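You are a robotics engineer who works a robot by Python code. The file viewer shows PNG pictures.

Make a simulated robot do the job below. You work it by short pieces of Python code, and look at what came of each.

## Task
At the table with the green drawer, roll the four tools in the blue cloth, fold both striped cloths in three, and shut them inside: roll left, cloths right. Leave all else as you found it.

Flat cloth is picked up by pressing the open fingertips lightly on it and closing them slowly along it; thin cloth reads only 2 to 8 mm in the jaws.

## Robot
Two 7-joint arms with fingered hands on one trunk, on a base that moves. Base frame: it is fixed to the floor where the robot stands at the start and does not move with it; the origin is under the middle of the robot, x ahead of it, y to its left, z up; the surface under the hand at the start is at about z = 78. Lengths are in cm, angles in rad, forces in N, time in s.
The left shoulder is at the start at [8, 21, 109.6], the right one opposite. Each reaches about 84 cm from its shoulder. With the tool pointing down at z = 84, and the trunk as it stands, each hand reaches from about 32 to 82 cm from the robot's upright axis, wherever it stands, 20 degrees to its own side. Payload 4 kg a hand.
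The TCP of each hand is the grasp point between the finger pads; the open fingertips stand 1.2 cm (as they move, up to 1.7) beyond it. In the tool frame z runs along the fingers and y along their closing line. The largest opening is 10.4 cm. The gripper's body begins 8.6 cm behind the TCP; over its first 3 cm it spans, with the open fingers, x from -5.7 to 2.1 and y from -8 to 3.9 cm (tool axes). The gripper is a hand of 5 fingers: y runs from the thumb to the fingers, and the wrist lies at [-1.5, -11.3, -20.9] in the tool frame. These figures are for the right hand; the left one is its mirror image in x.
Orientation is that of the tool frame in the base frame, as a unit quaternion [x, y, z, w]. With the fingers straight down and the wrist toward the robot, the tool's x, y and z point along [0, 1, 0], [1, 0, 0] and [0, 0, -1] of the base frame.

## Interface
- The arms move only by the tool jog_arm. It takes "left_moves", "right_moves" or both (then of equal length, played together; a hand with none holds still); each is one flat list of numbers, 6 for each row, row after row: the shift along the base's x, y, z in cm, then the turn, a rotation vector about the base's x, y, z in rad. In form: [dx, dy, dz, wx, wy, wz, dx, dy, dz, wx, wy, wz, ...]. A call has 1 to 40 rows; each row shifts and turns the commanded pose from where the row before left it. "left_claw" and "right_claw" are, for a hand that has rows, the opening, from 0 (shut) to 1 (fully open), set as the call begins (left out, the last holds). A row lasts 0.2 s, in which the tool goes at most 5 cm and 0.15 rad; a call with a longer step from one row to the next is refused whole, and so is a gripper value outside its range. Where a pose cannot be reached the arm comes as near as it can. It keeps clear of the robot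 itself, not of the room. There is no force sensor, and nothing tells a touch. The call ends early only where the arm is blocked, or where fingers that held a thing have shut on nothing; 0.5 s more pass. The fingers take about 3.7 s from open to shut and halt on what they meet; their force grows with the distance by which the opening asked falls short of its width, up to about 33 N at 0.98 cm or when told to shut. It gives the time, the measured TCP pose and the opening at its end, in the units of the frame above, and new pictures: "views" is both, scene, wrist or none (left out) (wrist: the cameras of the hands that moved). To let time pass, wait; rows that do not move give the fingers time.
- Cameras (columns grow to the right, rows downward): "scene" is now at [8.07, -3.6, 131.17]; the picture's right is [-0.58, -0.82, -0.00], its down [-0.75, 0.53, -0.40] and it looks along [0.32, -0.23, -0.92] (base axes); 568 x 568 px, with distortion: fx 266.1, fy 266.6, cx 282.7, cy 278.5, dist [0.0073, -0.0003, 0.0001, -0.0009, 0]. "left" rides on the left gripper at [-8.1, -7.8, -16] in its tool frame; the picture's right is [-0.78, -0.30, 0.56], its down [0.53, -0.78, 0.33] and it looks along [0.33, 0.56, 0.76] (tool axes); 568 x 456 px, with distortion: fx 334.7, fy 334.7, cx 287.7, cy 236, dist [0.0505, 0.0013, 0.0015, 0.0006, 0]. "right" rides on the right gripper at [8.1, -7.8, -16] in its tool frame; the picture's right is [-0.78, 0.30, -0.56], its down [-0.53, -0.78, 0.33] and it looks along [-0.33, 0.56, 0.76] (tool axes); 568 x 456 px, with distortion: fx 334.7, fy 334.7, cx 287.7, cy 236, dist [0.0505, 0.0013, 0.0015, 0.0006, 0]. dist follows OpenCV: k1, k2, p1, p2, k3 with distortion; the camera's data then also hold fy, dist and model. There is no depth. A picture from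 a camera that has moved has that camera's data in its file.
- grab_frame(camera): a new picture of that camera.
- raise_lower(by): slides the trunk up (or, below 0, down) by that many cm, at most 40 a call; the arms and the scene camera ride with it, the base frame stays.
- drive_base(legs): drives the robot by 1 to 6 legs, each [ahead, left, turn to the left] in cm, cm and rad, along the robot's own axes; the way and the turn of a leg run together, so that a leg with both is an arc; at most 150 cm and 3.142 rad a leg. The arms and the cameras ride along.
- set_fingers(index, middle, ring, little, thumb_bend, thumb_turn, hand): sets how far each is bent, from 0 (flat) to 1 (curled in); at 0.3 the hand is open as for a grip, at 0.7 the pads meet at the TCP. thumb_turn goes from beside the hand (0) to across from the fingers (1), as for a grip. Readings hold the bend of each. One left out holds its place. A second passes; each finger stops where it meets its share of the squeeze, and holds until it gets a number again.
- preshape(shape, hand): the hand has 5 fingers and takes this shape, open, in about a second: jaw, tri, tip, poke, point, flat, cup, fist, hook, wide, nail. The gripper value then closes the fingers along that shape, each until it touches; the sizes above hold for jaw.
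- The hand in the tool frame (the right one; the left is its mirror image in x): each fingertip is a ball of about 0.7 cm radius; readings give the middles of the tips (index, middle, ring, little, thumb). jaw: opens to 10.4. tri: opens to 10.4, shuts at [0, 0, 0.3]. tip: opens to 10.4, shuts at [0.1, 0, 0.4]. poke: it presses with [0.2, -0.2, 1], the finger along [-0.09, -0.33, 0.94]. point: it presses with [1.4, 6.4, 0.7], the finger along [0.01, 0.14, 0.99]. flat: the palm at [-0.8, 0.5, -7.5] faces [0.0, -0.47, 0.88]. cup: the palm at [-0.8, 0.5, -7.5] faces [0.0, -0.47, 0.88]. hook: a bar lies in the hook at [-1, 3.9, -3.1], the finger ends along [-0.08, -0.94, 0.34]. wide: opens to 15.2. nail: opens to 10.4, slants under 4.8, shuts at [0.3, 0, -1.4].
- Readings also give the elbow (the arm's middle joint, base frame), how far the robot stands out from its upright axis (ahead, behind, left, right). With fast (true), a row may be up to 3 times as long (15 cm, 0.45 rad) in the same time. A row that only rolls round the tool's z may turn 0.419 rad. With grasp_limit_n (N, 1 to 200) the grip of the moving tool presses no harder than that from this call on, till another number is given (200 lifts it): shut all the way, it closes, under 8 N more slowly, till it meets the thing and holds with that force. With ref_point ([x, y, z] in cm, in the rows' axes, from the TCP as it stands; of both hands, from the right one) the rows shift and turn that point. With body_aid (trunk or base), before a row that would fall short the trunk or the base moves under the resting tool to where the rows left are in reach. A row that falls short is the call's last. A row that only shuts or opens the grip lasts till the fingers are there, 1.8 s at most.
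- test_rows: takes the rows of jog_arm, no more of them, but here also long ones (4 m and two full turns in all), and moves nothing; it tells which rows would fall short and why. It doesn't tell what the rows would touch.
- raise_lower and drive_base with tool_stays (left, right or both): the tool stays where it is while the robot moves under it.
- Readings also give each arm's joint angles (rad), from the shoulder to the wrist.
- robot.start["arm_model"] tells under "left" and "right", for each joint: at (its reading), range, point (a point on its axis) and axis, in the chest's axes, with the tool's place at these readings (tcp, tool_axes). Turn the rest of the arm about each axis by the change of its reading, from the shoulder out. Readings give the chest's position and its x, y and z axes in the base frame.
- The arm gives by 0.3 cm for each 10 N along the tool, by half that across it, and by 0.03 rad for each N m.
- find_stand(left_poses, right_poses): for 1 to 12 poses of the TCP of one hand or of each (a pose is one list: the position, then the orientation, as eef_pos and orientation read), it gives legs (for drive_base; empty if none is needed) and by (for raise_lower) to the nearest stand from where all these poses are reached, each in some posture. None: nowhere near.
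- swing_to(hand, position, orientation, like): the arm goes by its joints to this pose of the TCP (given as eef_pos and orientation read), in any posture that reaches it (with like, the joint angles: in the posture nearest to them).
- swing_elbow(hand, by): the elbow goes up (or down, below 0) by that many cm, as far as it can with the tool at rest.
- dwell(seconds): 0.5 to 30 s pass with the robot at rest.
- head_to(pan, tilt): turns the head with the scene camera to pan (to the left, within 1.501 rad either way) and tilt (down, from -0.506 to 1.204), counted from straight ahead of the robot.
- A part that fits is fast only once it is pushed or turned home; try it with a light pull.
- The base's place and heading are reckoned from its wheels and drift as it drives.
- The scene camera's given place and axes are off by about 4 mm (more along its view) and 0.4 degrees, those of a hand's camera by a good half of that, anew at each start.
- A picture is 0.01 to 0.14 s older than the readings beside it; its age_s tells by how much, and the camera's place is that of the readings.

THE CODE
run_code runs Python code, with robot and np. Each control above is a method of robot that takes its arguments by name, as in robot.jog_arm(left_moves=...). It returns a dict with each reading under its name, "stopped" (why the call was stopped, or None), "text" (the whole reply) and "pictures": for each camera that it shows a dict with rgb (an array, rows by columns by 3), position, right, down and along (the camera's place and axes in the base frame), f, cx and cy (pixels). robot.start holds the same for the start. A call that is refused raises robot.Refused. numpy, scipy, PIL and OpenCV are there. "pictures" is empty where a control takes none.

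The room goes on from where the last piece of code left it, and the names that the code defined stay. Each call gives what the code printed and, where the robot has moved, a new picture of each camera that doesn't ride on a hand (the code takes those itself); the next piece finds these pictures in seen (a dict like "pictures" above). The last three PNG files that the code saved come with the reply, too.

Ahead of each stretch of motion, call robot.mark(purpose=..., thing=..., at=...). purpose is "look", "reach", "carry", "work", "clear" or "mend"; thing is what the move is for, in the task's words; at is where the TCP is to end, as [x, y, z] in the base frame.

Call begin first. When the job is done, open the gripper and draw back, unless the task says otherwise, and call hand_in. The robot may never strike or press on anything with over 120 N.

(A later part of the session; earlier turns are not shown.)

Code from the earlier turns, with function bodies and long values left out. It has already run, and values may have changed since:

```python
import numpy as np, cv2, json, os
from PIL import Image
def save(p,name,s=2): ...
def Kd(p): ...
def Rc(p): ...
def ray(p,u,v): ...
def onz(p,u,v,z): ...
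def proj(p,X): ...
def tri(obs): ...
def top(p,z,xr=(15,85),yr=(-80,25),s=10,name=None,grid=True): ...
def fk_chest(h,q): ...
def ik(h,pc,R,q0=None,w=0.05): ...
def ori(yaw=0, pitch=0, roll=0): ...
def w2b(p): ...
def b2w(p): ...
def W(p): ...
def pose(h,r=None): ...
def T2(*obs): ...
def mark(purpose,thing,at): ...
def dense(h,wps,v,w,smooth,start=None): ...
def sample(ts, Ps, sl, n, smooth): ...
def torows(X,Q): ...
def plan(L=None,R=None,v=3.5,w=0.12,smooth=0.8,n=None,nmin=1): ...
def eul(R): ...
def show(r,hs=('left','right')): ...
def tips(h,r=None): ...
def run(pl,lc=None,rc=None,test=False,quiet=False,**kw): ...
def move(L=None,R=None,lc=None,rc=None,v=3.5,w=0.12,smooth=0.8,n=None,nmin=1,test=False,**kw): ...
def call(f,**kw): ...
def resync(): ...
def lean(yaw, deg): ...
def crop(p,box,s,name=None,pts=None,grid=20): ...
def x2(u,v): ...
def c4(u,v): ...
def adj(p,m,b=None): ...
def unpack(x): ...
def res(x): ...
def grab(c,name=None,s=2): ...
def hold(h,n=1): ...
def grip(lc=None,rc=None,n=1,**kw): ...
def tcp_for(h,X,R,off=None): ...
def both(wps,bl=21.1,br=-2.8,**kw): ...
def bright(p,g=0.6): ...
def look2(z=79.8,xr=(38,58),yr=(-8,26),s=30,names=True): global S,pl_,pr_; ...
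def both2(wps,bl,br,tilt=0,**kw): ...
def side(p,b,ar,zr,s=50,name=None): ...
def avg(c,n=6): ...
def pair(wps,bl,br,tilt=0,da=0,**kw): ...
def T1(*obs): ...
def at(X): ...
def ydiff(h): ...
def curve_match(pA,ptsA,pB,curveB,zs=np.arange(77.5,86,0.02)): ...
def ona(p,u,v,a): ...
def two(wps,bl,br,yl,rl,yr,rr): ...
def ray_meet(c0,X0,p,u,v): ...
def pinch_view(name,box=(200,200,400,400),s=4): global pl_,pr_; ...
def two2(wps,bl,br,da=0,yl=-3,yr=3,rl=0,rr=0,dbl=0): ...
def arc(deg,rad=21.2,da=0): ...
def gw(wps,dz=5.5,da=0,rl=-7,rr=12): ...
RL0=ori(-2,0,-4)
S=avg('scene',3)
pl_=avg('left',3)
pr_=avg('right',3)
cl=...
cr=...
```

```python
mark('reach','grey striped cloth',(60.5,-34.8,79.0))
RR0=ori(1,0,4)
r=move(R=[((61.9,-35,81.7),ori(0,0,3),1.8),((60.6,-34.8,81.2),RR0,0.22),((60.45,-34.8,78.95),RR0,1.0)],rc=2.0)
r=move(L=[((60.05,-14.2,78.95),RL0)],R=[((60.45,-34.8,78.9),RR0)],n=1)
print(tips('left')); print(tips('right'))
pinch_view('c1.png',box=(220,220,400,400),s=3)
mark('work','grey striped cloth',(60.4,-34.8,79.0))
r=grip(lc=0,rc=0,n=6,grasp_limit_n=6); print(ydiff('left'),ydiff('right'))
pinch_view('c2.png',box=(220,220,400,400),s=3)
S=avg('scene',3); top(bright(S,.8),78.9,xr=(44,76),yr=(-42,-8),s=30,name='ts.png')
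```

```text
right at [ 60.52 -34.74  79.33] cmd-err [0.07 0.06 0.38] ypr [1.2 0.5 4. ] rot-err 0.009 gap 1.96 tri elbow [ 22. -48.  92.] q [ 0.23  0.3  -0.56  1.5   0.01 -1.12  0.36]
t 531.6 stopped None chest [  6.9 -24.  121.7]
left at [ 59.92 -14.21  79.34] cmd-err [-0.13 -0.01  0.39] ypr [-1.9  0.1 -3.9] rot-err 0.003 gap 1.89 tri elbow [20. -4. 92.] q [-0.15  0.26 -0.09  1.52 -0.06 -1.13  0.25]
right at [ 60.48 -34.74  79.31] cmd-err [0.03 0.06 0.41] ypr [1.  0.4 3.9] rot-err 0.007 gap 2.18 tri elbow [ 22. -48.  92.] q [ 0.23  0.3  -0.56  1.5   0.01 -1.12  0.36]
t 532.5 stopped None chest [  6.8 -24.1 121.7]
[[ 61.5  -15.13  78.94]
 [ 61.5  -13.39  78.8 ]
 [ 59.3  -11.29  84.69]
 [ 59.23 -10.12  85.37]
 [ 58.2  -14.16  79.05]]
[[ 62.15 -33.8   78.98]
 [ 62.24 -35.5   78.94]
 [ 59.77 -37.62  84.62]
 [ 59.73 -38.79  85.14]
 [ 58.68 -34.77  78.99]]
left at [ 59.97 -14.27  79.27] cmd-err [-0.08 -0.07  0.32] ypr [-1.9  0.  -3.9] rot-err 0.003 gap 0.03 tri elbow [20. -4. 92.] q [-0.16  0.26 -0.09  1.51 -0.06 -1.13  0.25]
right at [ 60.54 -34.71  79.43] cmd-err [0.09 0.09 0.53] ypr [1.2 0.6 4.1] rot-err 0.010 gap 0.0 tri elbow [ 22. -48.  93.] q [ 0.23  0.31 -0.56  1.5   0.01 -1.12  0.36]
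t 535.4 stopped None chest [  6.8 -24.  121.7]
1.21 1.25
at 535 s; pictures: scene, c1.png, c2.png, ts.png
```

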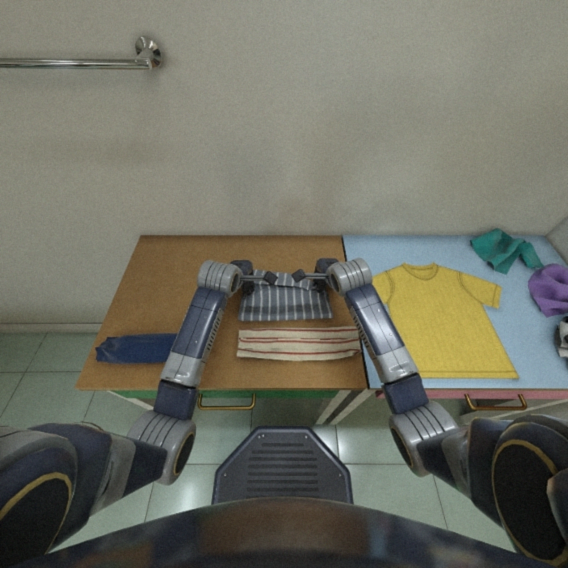

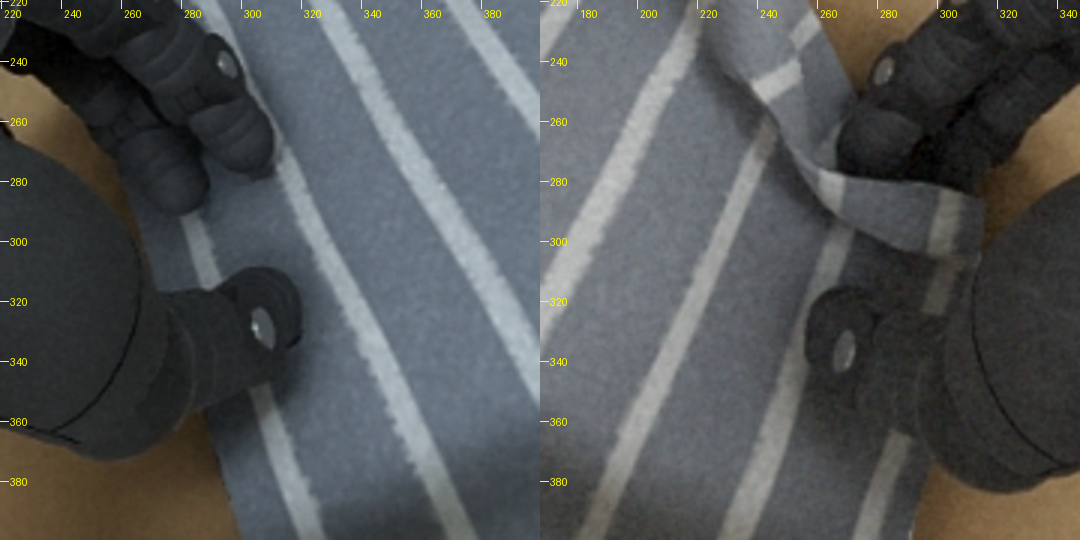

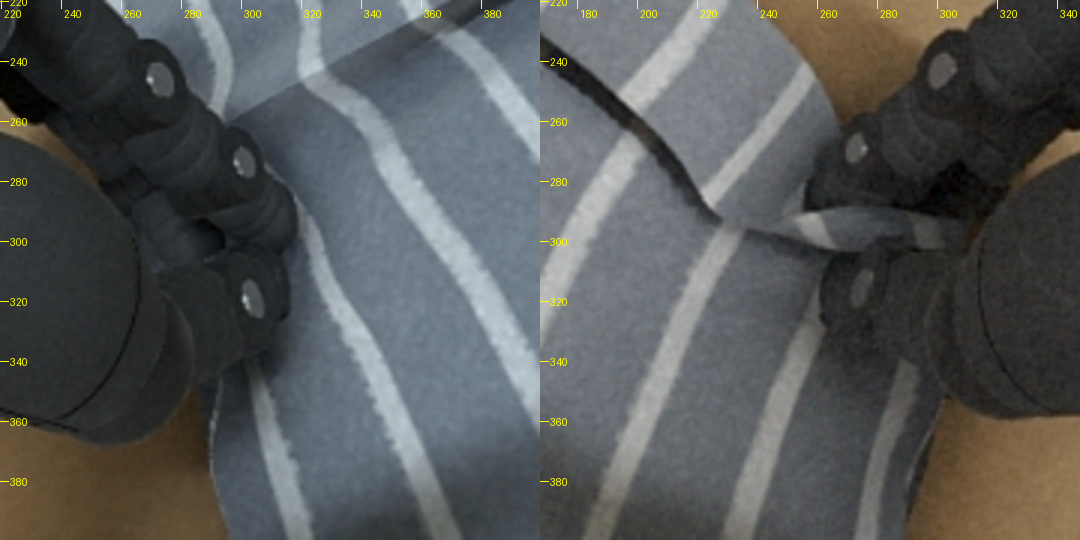

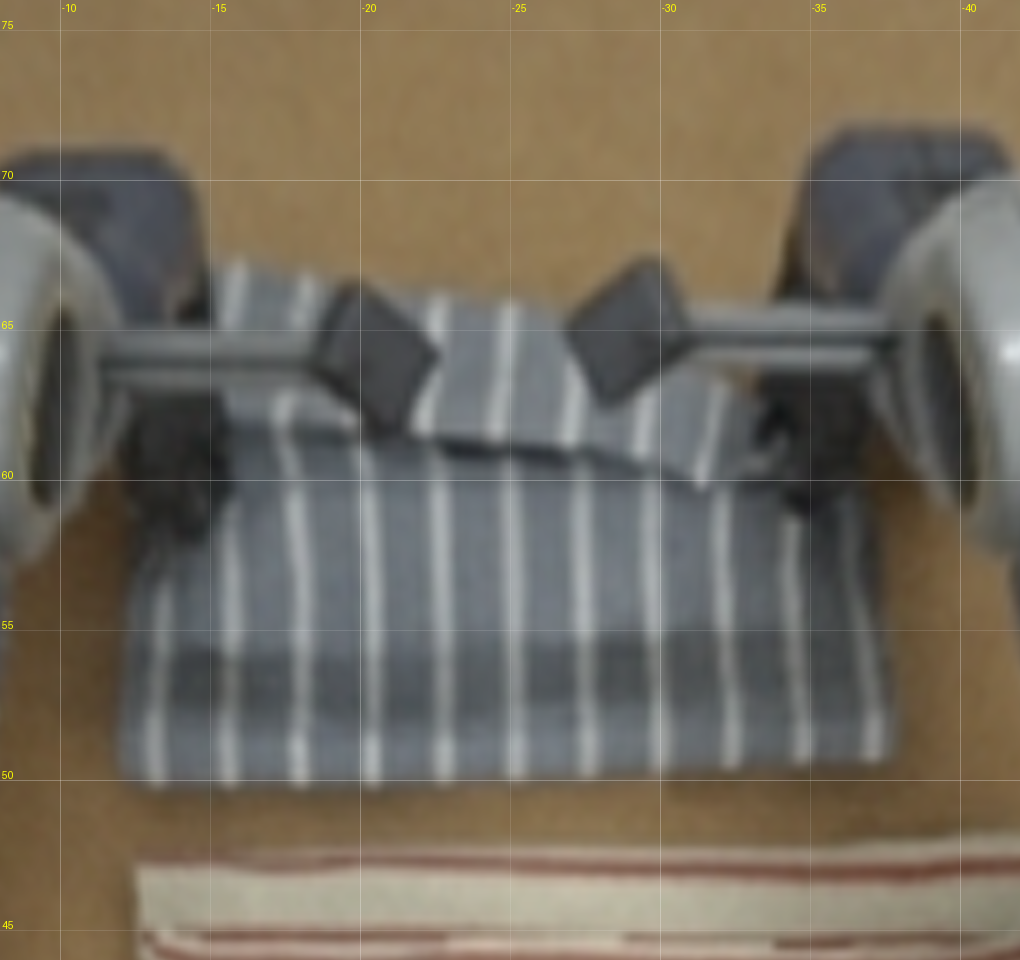

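```python
mark('mend','grey striped cloth',(63.2,-34.8,79.0))
r=move(R=[((63.1,-34.8,79.0),ori(1,-1,3))],rc=5.6,n=10)
print(tips('right'))
pl_=grab('left'); pr_=grab('right')
save(bright(pl_,.8),'left.png'); save(bright(pr_,.8),'right.png')
```

```text
right at [ 63.11 -34.77  79.28] cmd-err [0.01 0.03 0.28] ypr [ 1.2 -0.7  3. ] rot-err 0.006 gap 4.32 tri elbow [ 25. -48.  94.] q [ 0.19  0.41 -0.55  1.38  0.04 -1.12  0.38]
t 537.8 stopped None chest [  6.8 -24.1 121.7]
[[ 65.73 -33.94  78.9 ]
 [ 65.76 -35.65  78.84]
 [ 62.51 -37.55  85.02]
 [ 62.48 -38.68  85.48]
 [ 60.19 -34.71  79.04]]
at 538 s; pictures: scene, left.png, right.png
```

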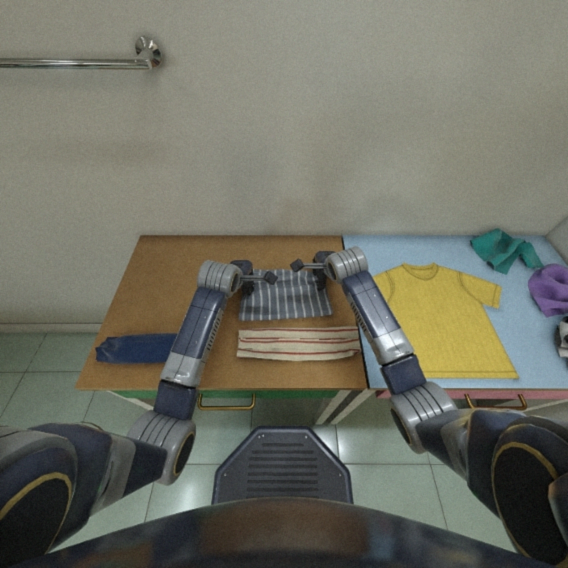

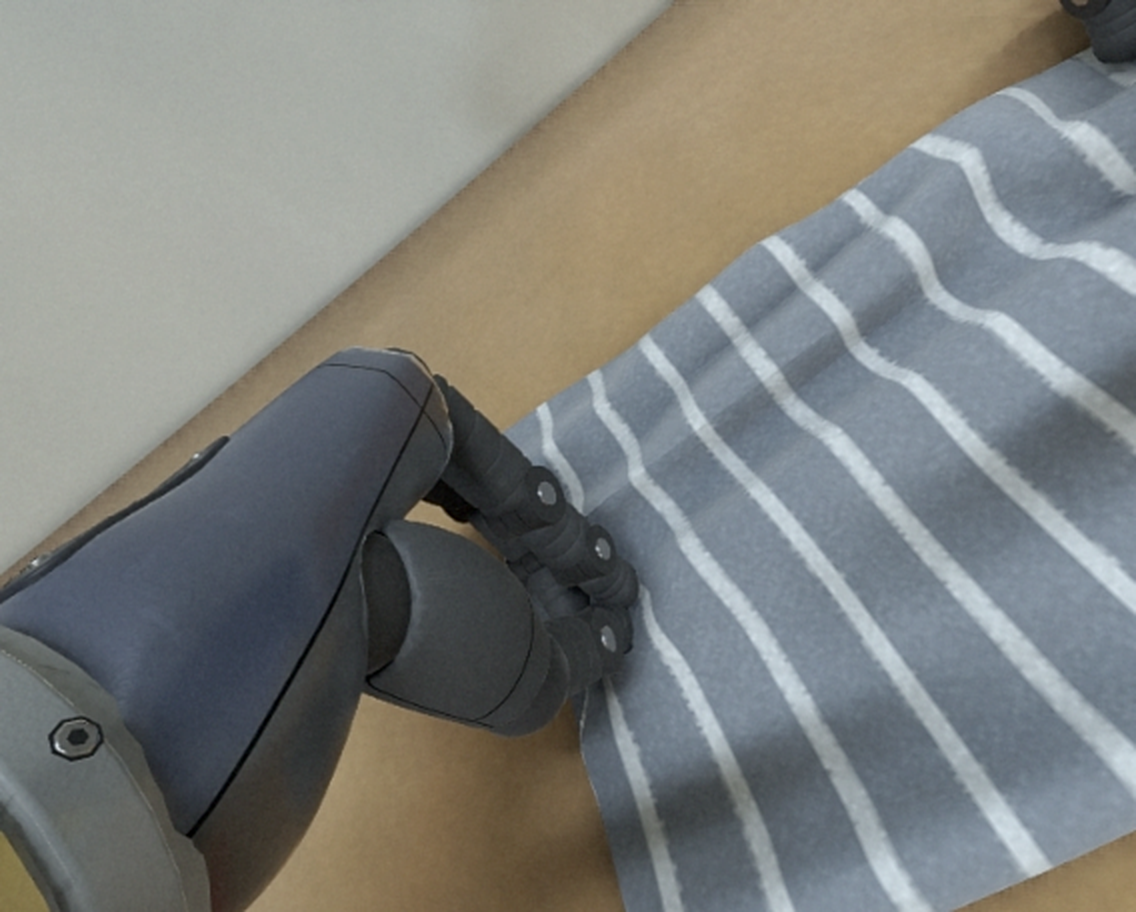

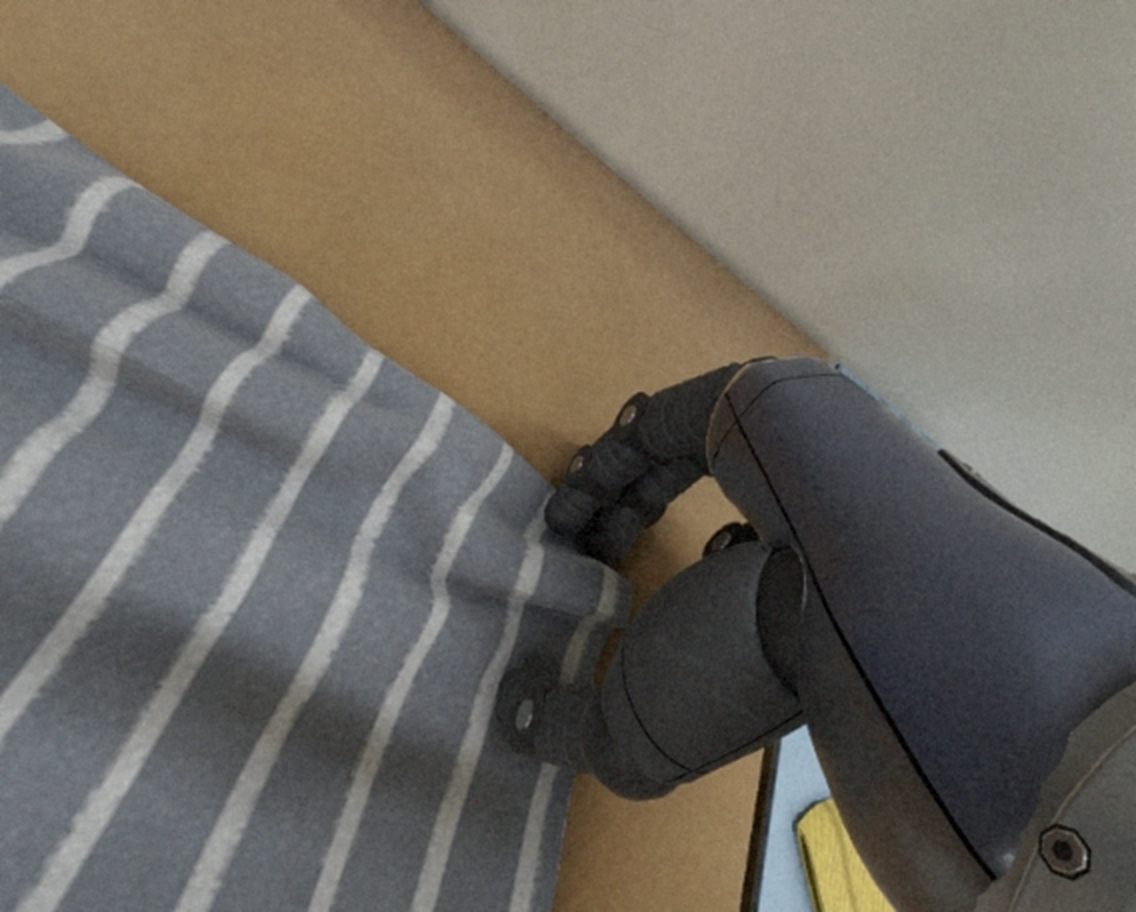

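```python
r=move(R=[((62.8,-34.8,82.8),ori(1,0,4))],v=1.8,rc=4.4)
S=avg('scene',2); pr_=grab('right')
top(bright(S,.8),78.9,xr=(44,76),yr=(-42,-8),s=30,name='ts.png')
top(bright(pr_,.8),78.9,xr=(46,76),yr=(-42,-8),s=30,name='tr.png')
```

```text
right at [ 62.76 -34.81  82.79] cmd-err [-0.04 -0.01 -0.01] ypr [ 1.1 -0.2  4.1] rot-err 0.004 gap 4.47 tri elbow [ 25. -48.  94.] q [ 0.2   0.42 -0.54  1.48  0.06 -1.22  0.37]
t 539.6 stopped None chest [  6.9 -24.1 121.6]
at 540 s; pictures: scene, ts.png, tr.png
```

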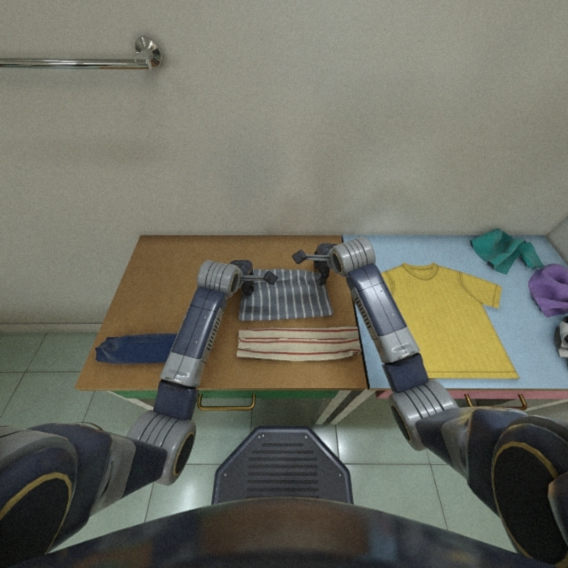

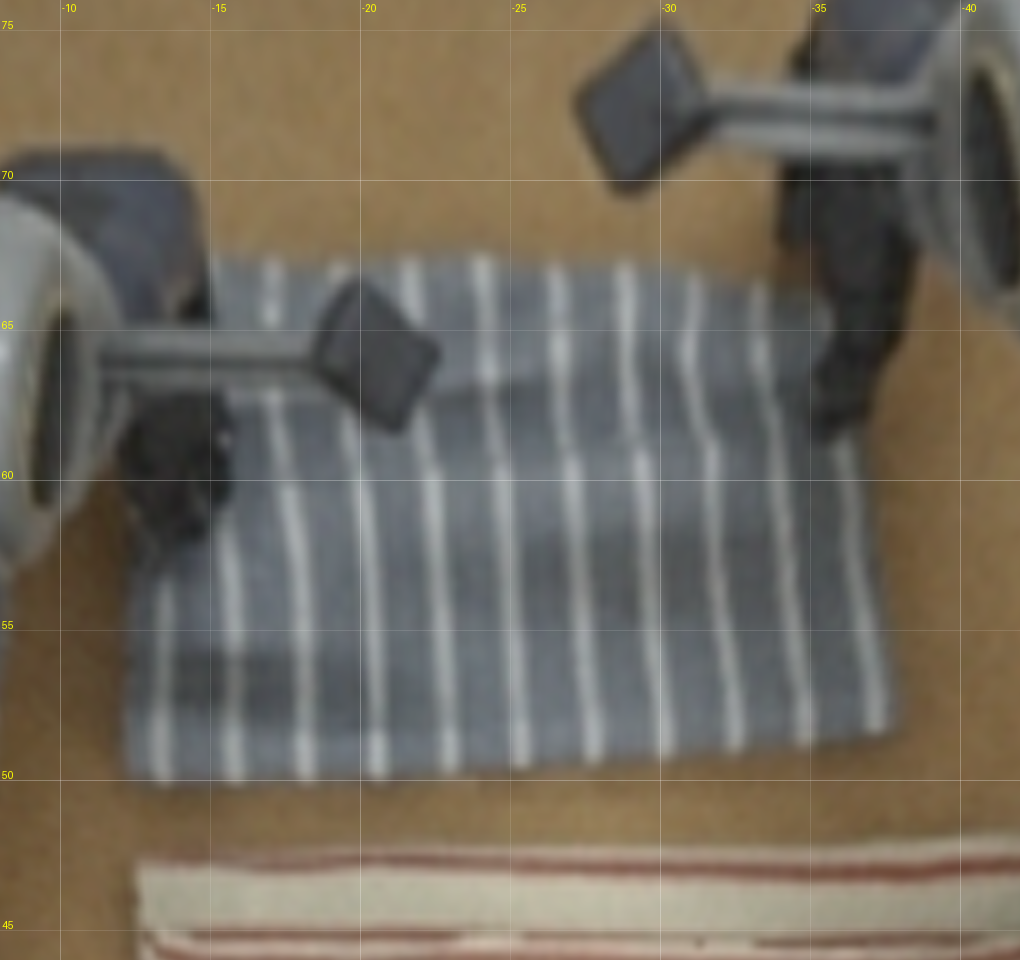

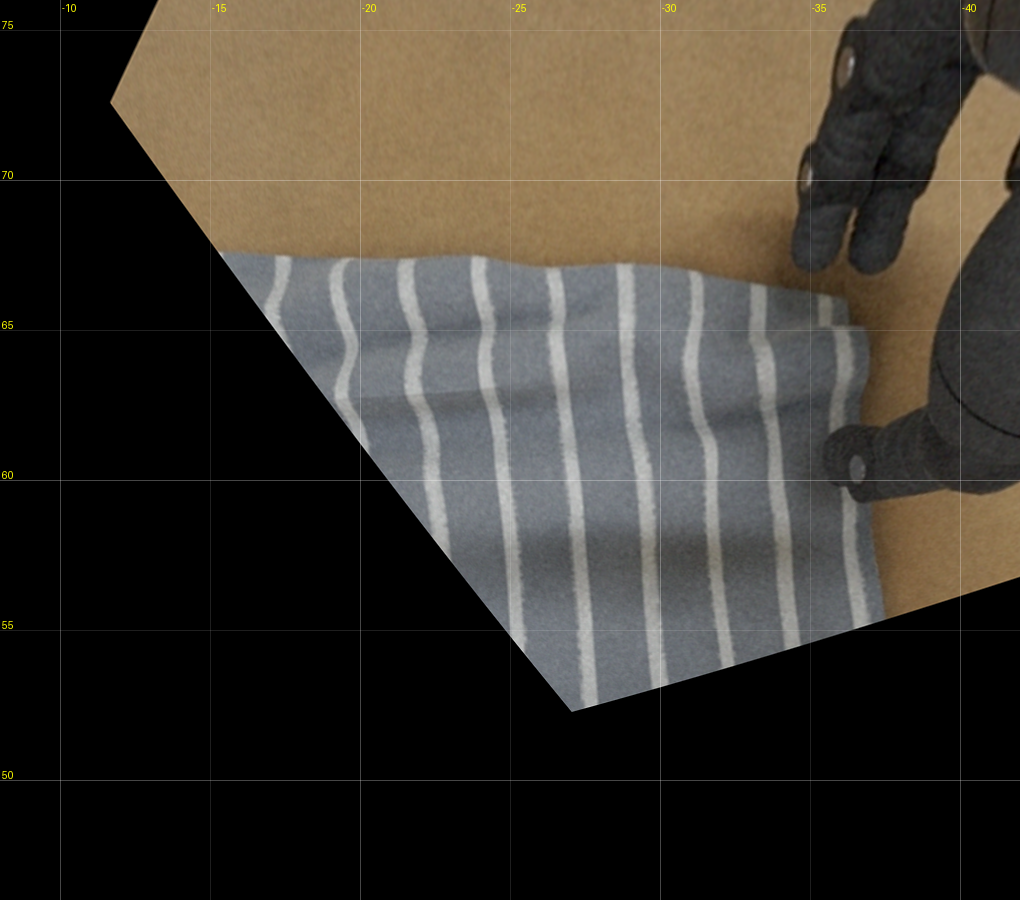

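```python
RR0=ori(4,0,4)
r=move(R=[((61.1,-34.6,82.3),RR0,0.4),((61.1,-34.6,78.9),RR0,1.2)],rc=1.9)
a=grab('right')
r=grip(rc=0,n=6,grasp_limit_n=6); print(ydiff('left'),ydiff('right'))
pr_=grab('right')
A=crop(bright(a,.75),(180,200,360,380),3); B=crop(bright(pr_,.75),(180,200,360,380),3)
Image.fromarray(np.hstack([np.array(A),np.array(B)])).save('c1.png')
print(tips('left'));print(tips('right'))
```

```text
right at [ 61.1  -34.52  79.3 ] cmd-err [-0.    0.08  0.4 ] ypr [4.2 0.  4.2] rot-err 0.005 gap 1.92 tri elbow [ 22. -48.  93.] q [ 0.23  0.33 -0.55  1.47  0.07 -1.11  0.29]
t 541.6 stopped None chest [  6.8 -24.1 121.7]
right at [ 61.17 -34.5   79.32] cmd-err [0.07 0.1  0.42] ypr [4.2 0.2 4.2] rot-err 0.006 gap 0.0 tri elbow [ 22. -48.  93.] q [ 0.22  0.34 -0.55  1.46  0.07 -1.11  0.29]
t 544.5 stopped None chest [  6.8 -24.  121.7]
1.21 1.04
[[ 59.79 -15.08  78.92]
 [ 60.12 -13.26  79.01]
 [ 59.67 -11.4   85.71]
 [ 59.46 -10.01  85.96]
 [ 58.74 -14.23  79.04]]
[[ 61.16 -33.68  79.08]
 [ 61.35 -35.34  78.81]
 [ 60.82 -37.54  85.73]
 [ 60.92 -38.75  86.11]
 [ 60.21 -34.53  79.06]]
at 545 s; pictures: scene, c1.png
```

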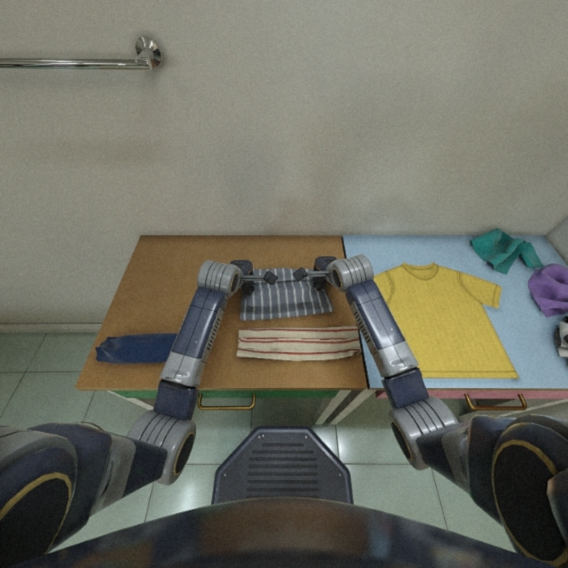

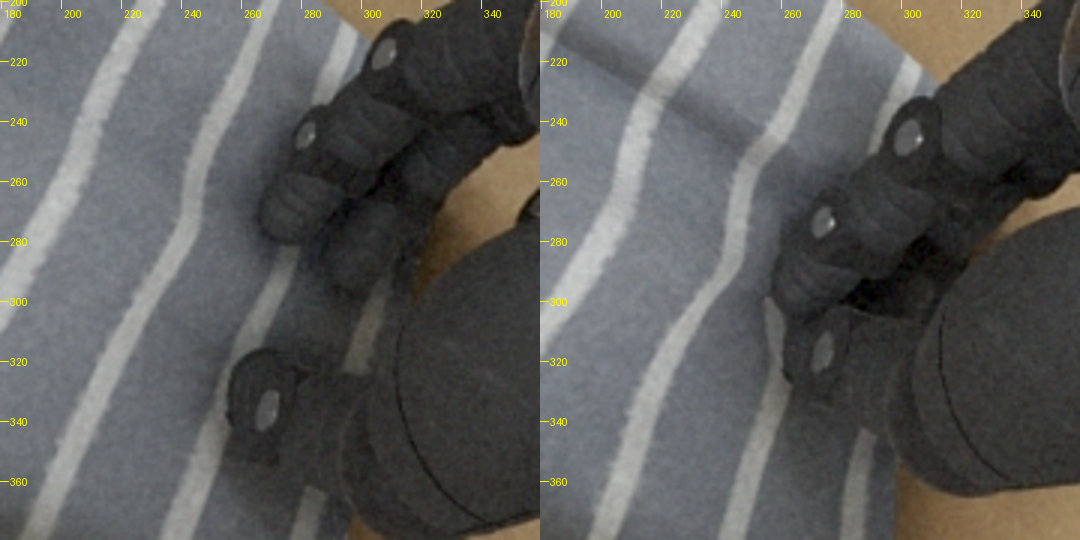

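```python
Lw=[((a,-14.25,z),ori(0,0,-4)) for a,z in [(59.8,81.5),(59,85),(57.3,88.6),(54,90.3)]]
Rw=[((a+1.0,-34.6,z),ori(2,0,5)) for a,z in [(59.9,81.5),(59,85),(57.3,88.6),(54,90.3)]]
mark('work','grey striped cloth',(54,-14.25,90.3))
r=move(L=Lw,R=Rw,v=1.5); print(ydiff('left'),ydiff('right'))
pl_=grab('left'); pr_=grab('right'); S=avg('scene',3)
save(bright(pl_,.8),'left.png'); save(bright(pr_,.8),'right.png'); crop(bright(S,.8),(200,215,370,345),6,'c1.png')
```

```text
left at [ 53.87 -14.3   90.17] cmd-err [-0.13 -0.05 -0.13] ypr [-0.1 -0.2 -3.9] rot-err 0.004 gap 0.0 tri elbow [20. -4. 92.] q [-0.19  0.25 -0.11  1.94 -0.1  -1.55  0.3 ]
right at [ 55.04 -34.57  90.25] cmd-err [ 0.04  0.03 -0.05] ypr [2.1 0.  5.2] rot-err 0.005 gap 0.0 tri elbow [ 22. -48.  93.] q [ 0.25  0.32 -0.56  1.9   0.05 -1.52  0.35]
t 547.1 stopped None chest [  7.  -24.  121.7]
1.09 0.91
at 547 s; pictures: scene, left.png, right.png, c1.png
```

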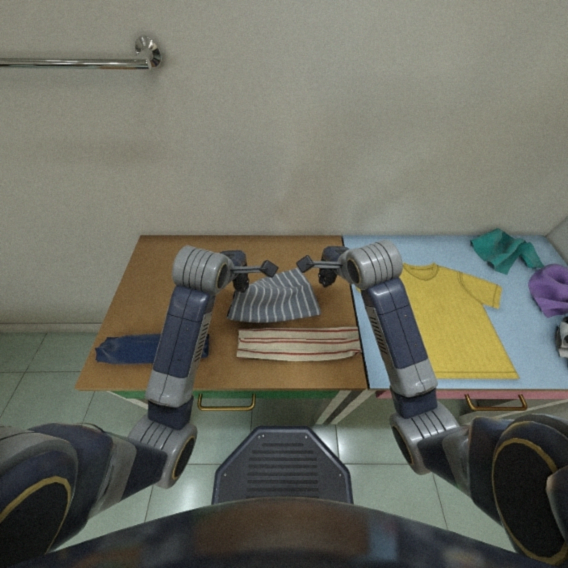

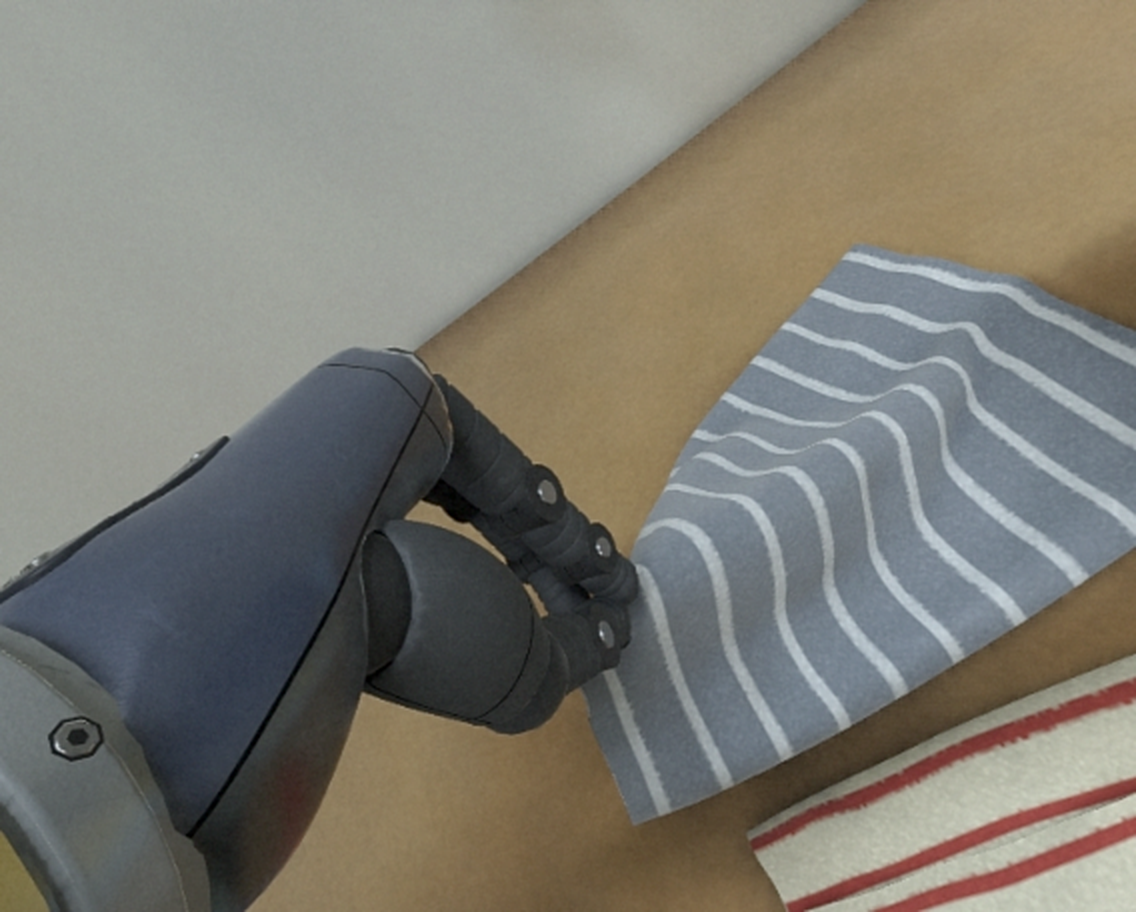

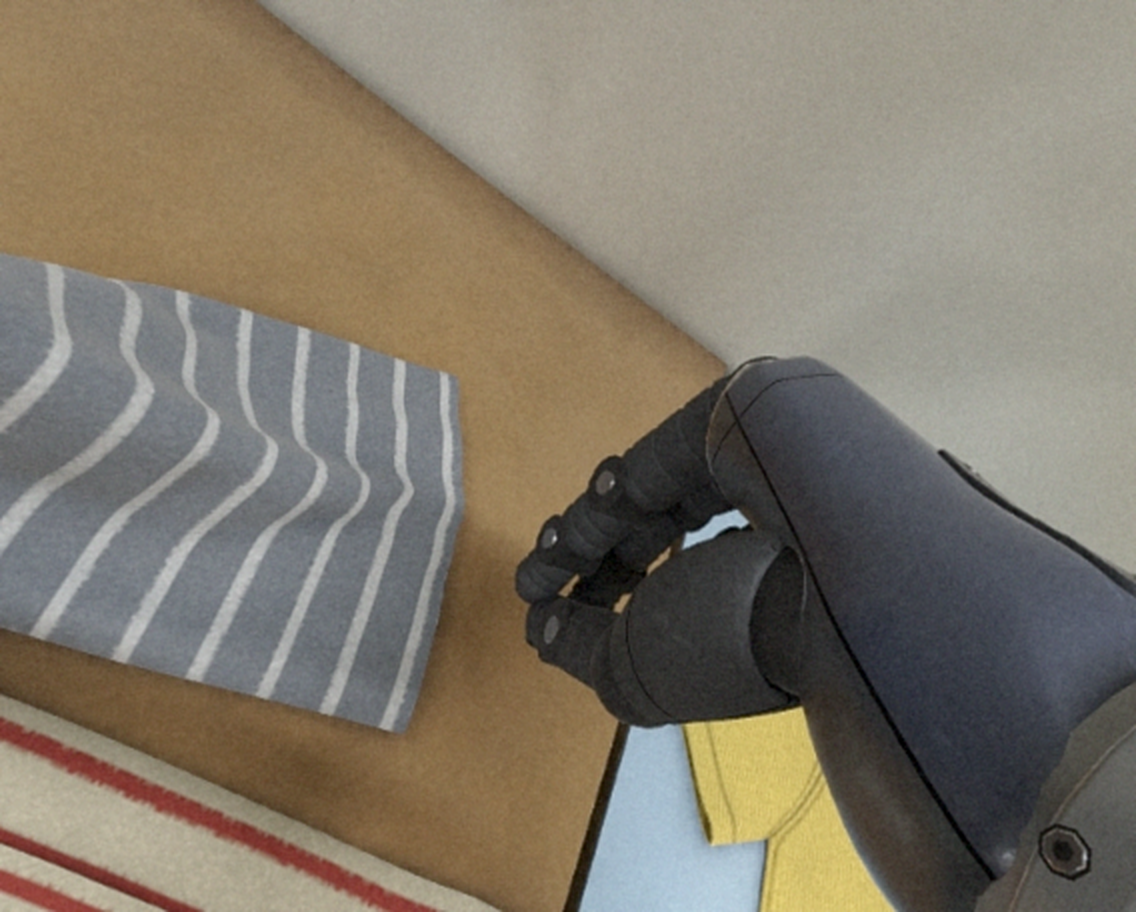

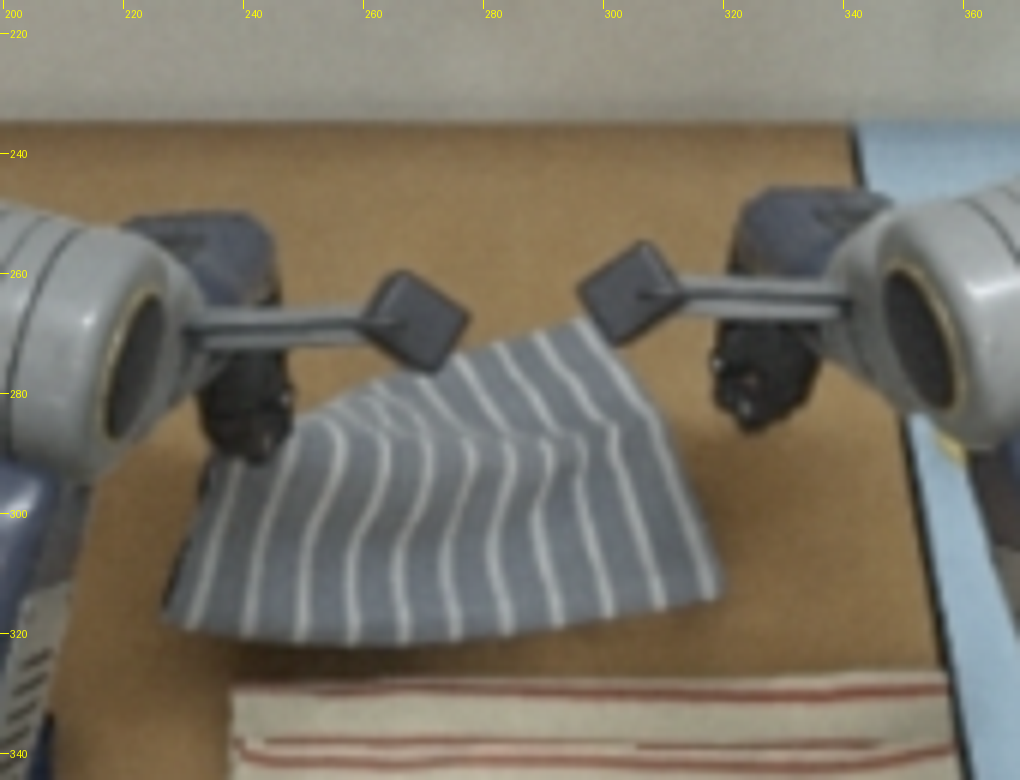

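```python
pl_=avg('left',3); pr_=avg('right',3)
top(bright(pr_,.8),78.6,xr=(46,76),yr=(-40,-8),s=30,name='tr.png')
top(bright(pl_,.8),78.6,xr=(46,76),yr=(-40,-8),s=30,name='tl.png')
print('Q',T1((pl_,427,122),(pr_,229,188)))
cl={11:[(428,128),(470,134),(510,147),(540,167),(566,180)],10:[(410,147),(450,158),(484,164),(495,181),(530,203),(566,221)],9:[(394,163),(430,176),(453,184),(472,180),(485,196),(510,225),(566,264)]}
cr={11:[(222,188),(225,235),(226,250),(220,280),(208,320),(195,362)],10:[(200,181),(200,220),(204,246),(195,268),(178,315),(165,355)],9:[(176,173),(175,215),(182,245),(176,258),(155,300),(133,347)]}
for k in (11,10,9): print(k); print(curve_match(pl_,cl[k],pr_,cr[k],zs=np.arange(77.8,84,0.02)))
```

```text
Q (array([ 69.18, -29.05,  77.48]), [[-0.2, -0.3], [-0.1, 0.3]])
11
[[ 67.97 -28.61  78.08   0.1 ]
 [ 64.01 -30.39  79.28   0.  ]
 [ 61.53 -32.1   78.24   0.2 ]
 [ 58.91 -32.64  77.8    3.2 ]
 [ 57.   -33.13  77.8    2.  ]]
10
[[ 67.41 -26.37  77.82   0.  ]
 [ 63.63 -28.28  78.24   0.2 ]
 [ 61.48 -29.95  78.04   0.1 ]
 [ 59.72 -29.73  77.8    5.6 ]
 [ 56.69 -30.4   77.8    4.4 ]
 [ 54.29 -31.19  77.8    0.8 ]]
9
[[ 65.94 -24.2   79.02   0.2 ]
 [ 62.82 -26.01  78.7    0.2 ]
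 [ 61.44 -27.2   77.8    2.  ]
 [ 59.89 -28.06  79.66   0.1 ]
 [ 58.98 -28.44  77.8    0.1 ]
 [ 55.86 -28.37  77.8    5.3 ]
 [ 51.67 -29.29  77.8    1.  ]]
at 547 s; pictures: tr.png, tl.png
```

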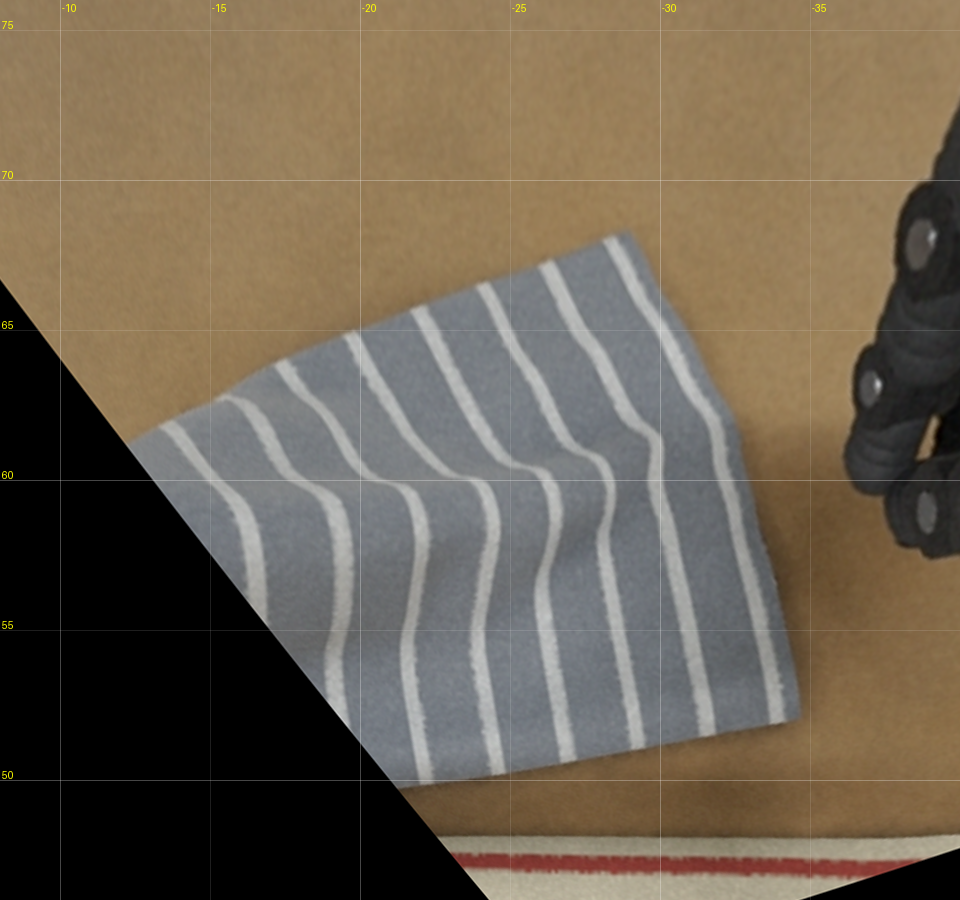

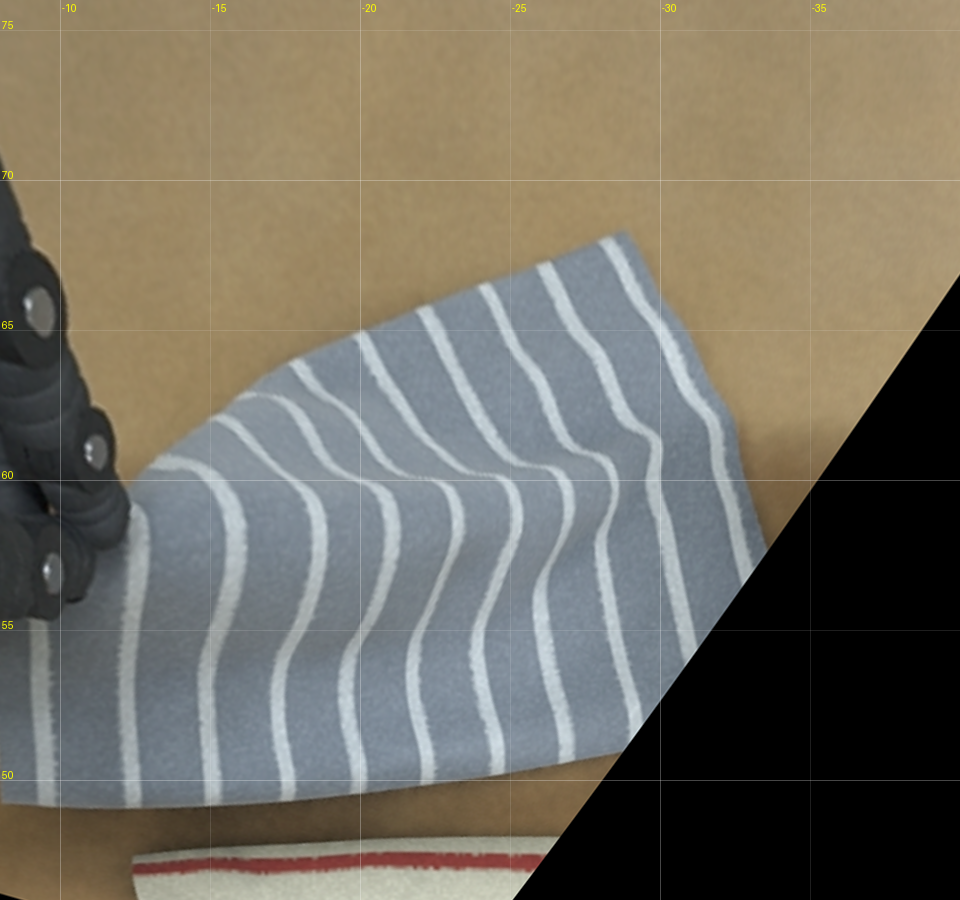

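```python
S=avg('scene',6)
for k,(s,l) in {1:((231.5,319),(331,406)),2:((240.7,320.5),(363,392)),3:((249.5,321.5),(392,378)),4:((258,322),(422,362)),5:((266.5,322),(450,347)),6:((275,321.5),(478,330)),7:((283.5,320.5),(510,312)),8:((292,319),(541,292))}.items():
    print(k,T1((S,*s),(pl_,*l)))
crop(bright(pr_,.7),(170,170,260,380),5,'c1.png',grid=10)
crop(bright(pl_,.7),(270,300,380,430),8,'c2.png',grid=10)
crop(bright(S,.7),(215,270,330,335),9,'c3.png',grid=10)
```

```text
1 (array([ 48.73, -11.  ,  82.16]), [[-0.2, -0.1], [0.6, 0.1]])
2 (array([ 48.87, -13.21,  80.99]), [[-0.1, -0.1], [0.5, 0.0]])
3 (array([ 49.06, -15.37,  80.01]), [[-0.2, -0.1], [0.8, -0.1]])
4 (array([ 49.38, -17.61,  78.99]), [[0.1, 0.0], [-0.3, 0.1]])
5 (array([ 49.62, -19.85,  78.51]), [[0.0, 0.0], [-0.1, 0.0]])
6 (array([ 49.98, -22.13,  78.08]), [[-0.0, 0.0], [-0.0, -0.0]])
7 (array([ 50.18, -24.5 ,  78.31]), [[0.2, -0.0], [-0.5, 0.5]])
8 (array([ 50.54, -26.8 ,  78.49]), [[0.1, -0.0], [-0.3, 0.4]])
at 547 s; pictures: c1.png, c2.png, c3.png
```

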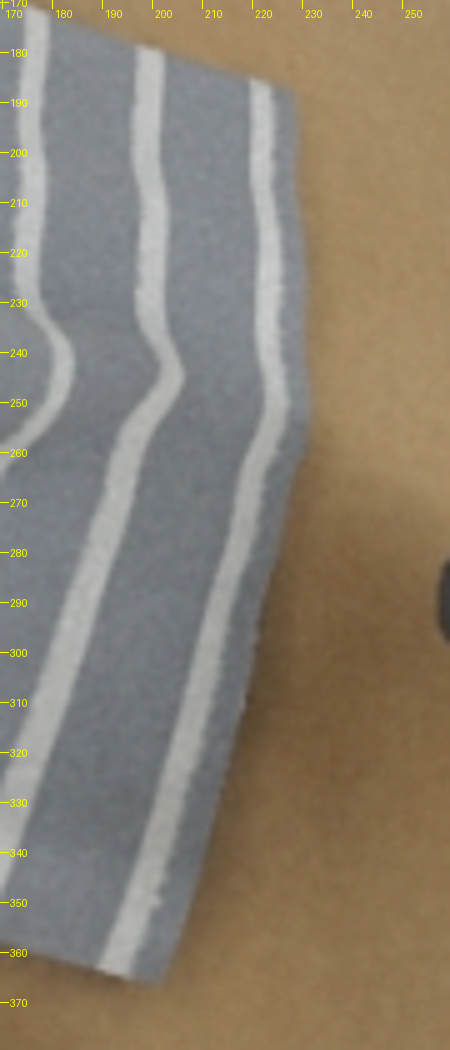

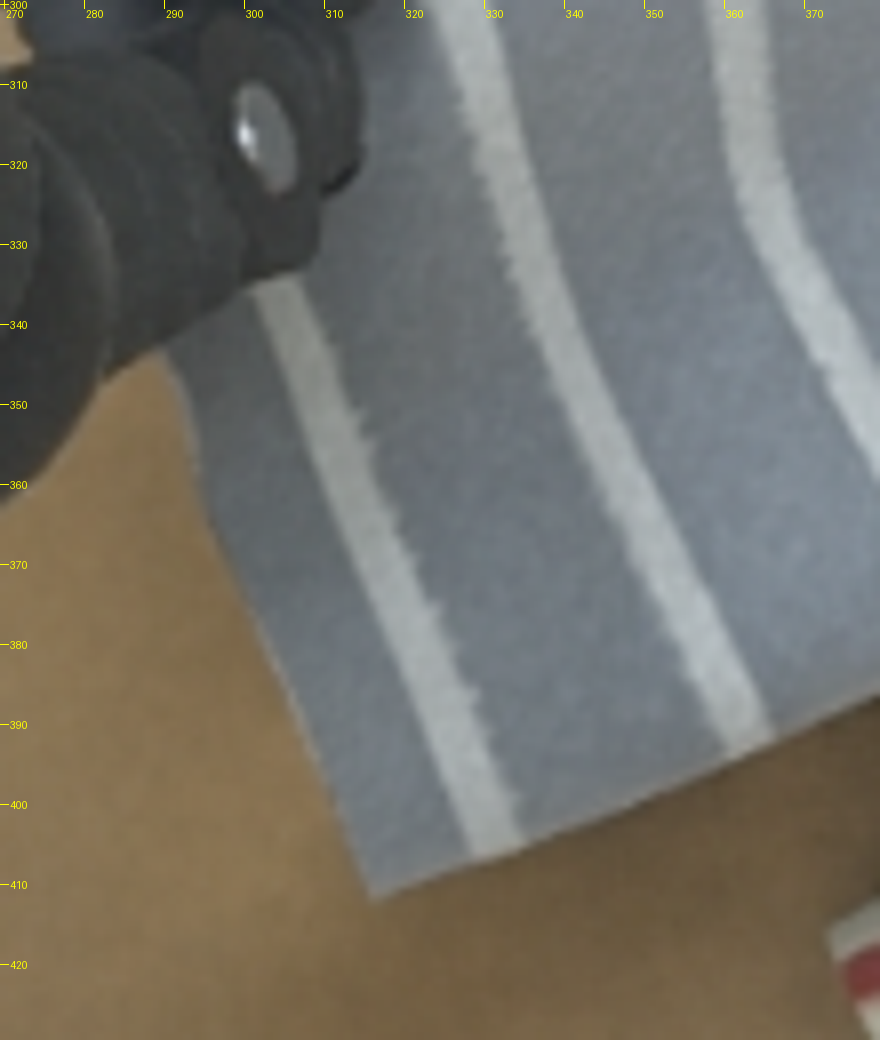

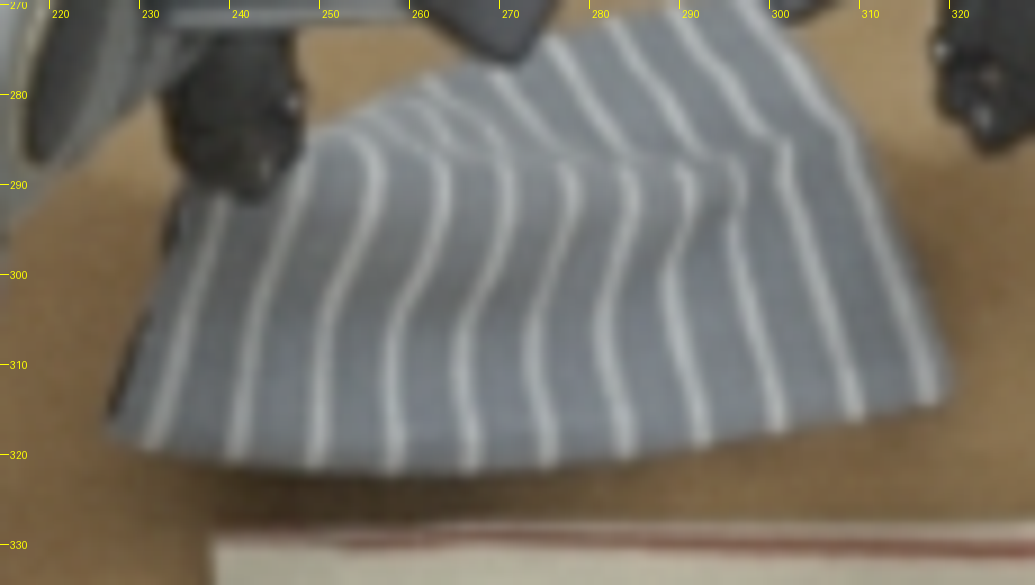

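```python
RR1=ori(14.5,0,5)
mark('mend','grey striped cloth',(59.3,-30.7,79.15))
r=move(R=[((58,-32.5,85.5),ori(11,0,5),2.0),((59.3,-30.7,82),RR1,1.5),((59.3,-30.7,79.15),RR1,1.0)],rc=3.5)
print(tips('right'))
pr_=grab('right'); pl_=grab('left')
save(bright(pr_,.8),'right.png'); top(bright(pl_,.8),78.6,xr=(46,76),yr=(-40,-8),s=30,name='tl.png')
```

```text
right at [ 59.4  -30.62  79.31] cmd-err [0.1  0.08 0.16] ypr [14.4  0.3  4.8] rot-err 0.007 gap 3.59 tri elbow [ 22. -48.  93.] q [ 0.21  0.32 -0.59  1.49  0.16 -1.1   0.16]
t 549.9 stopped None chest [  6.9 -24.  121.7]
[[ 61.48 -29.13  78.98]
 [ 61.92 -30.87  78.96]
 [ 59.45 -33.69  84.74]
 [ 59.69 -34.92  85.18]
 [ 56.83 -31.2   79.05]]
at 550 s; pictures: scene, right.png, tl.png
```

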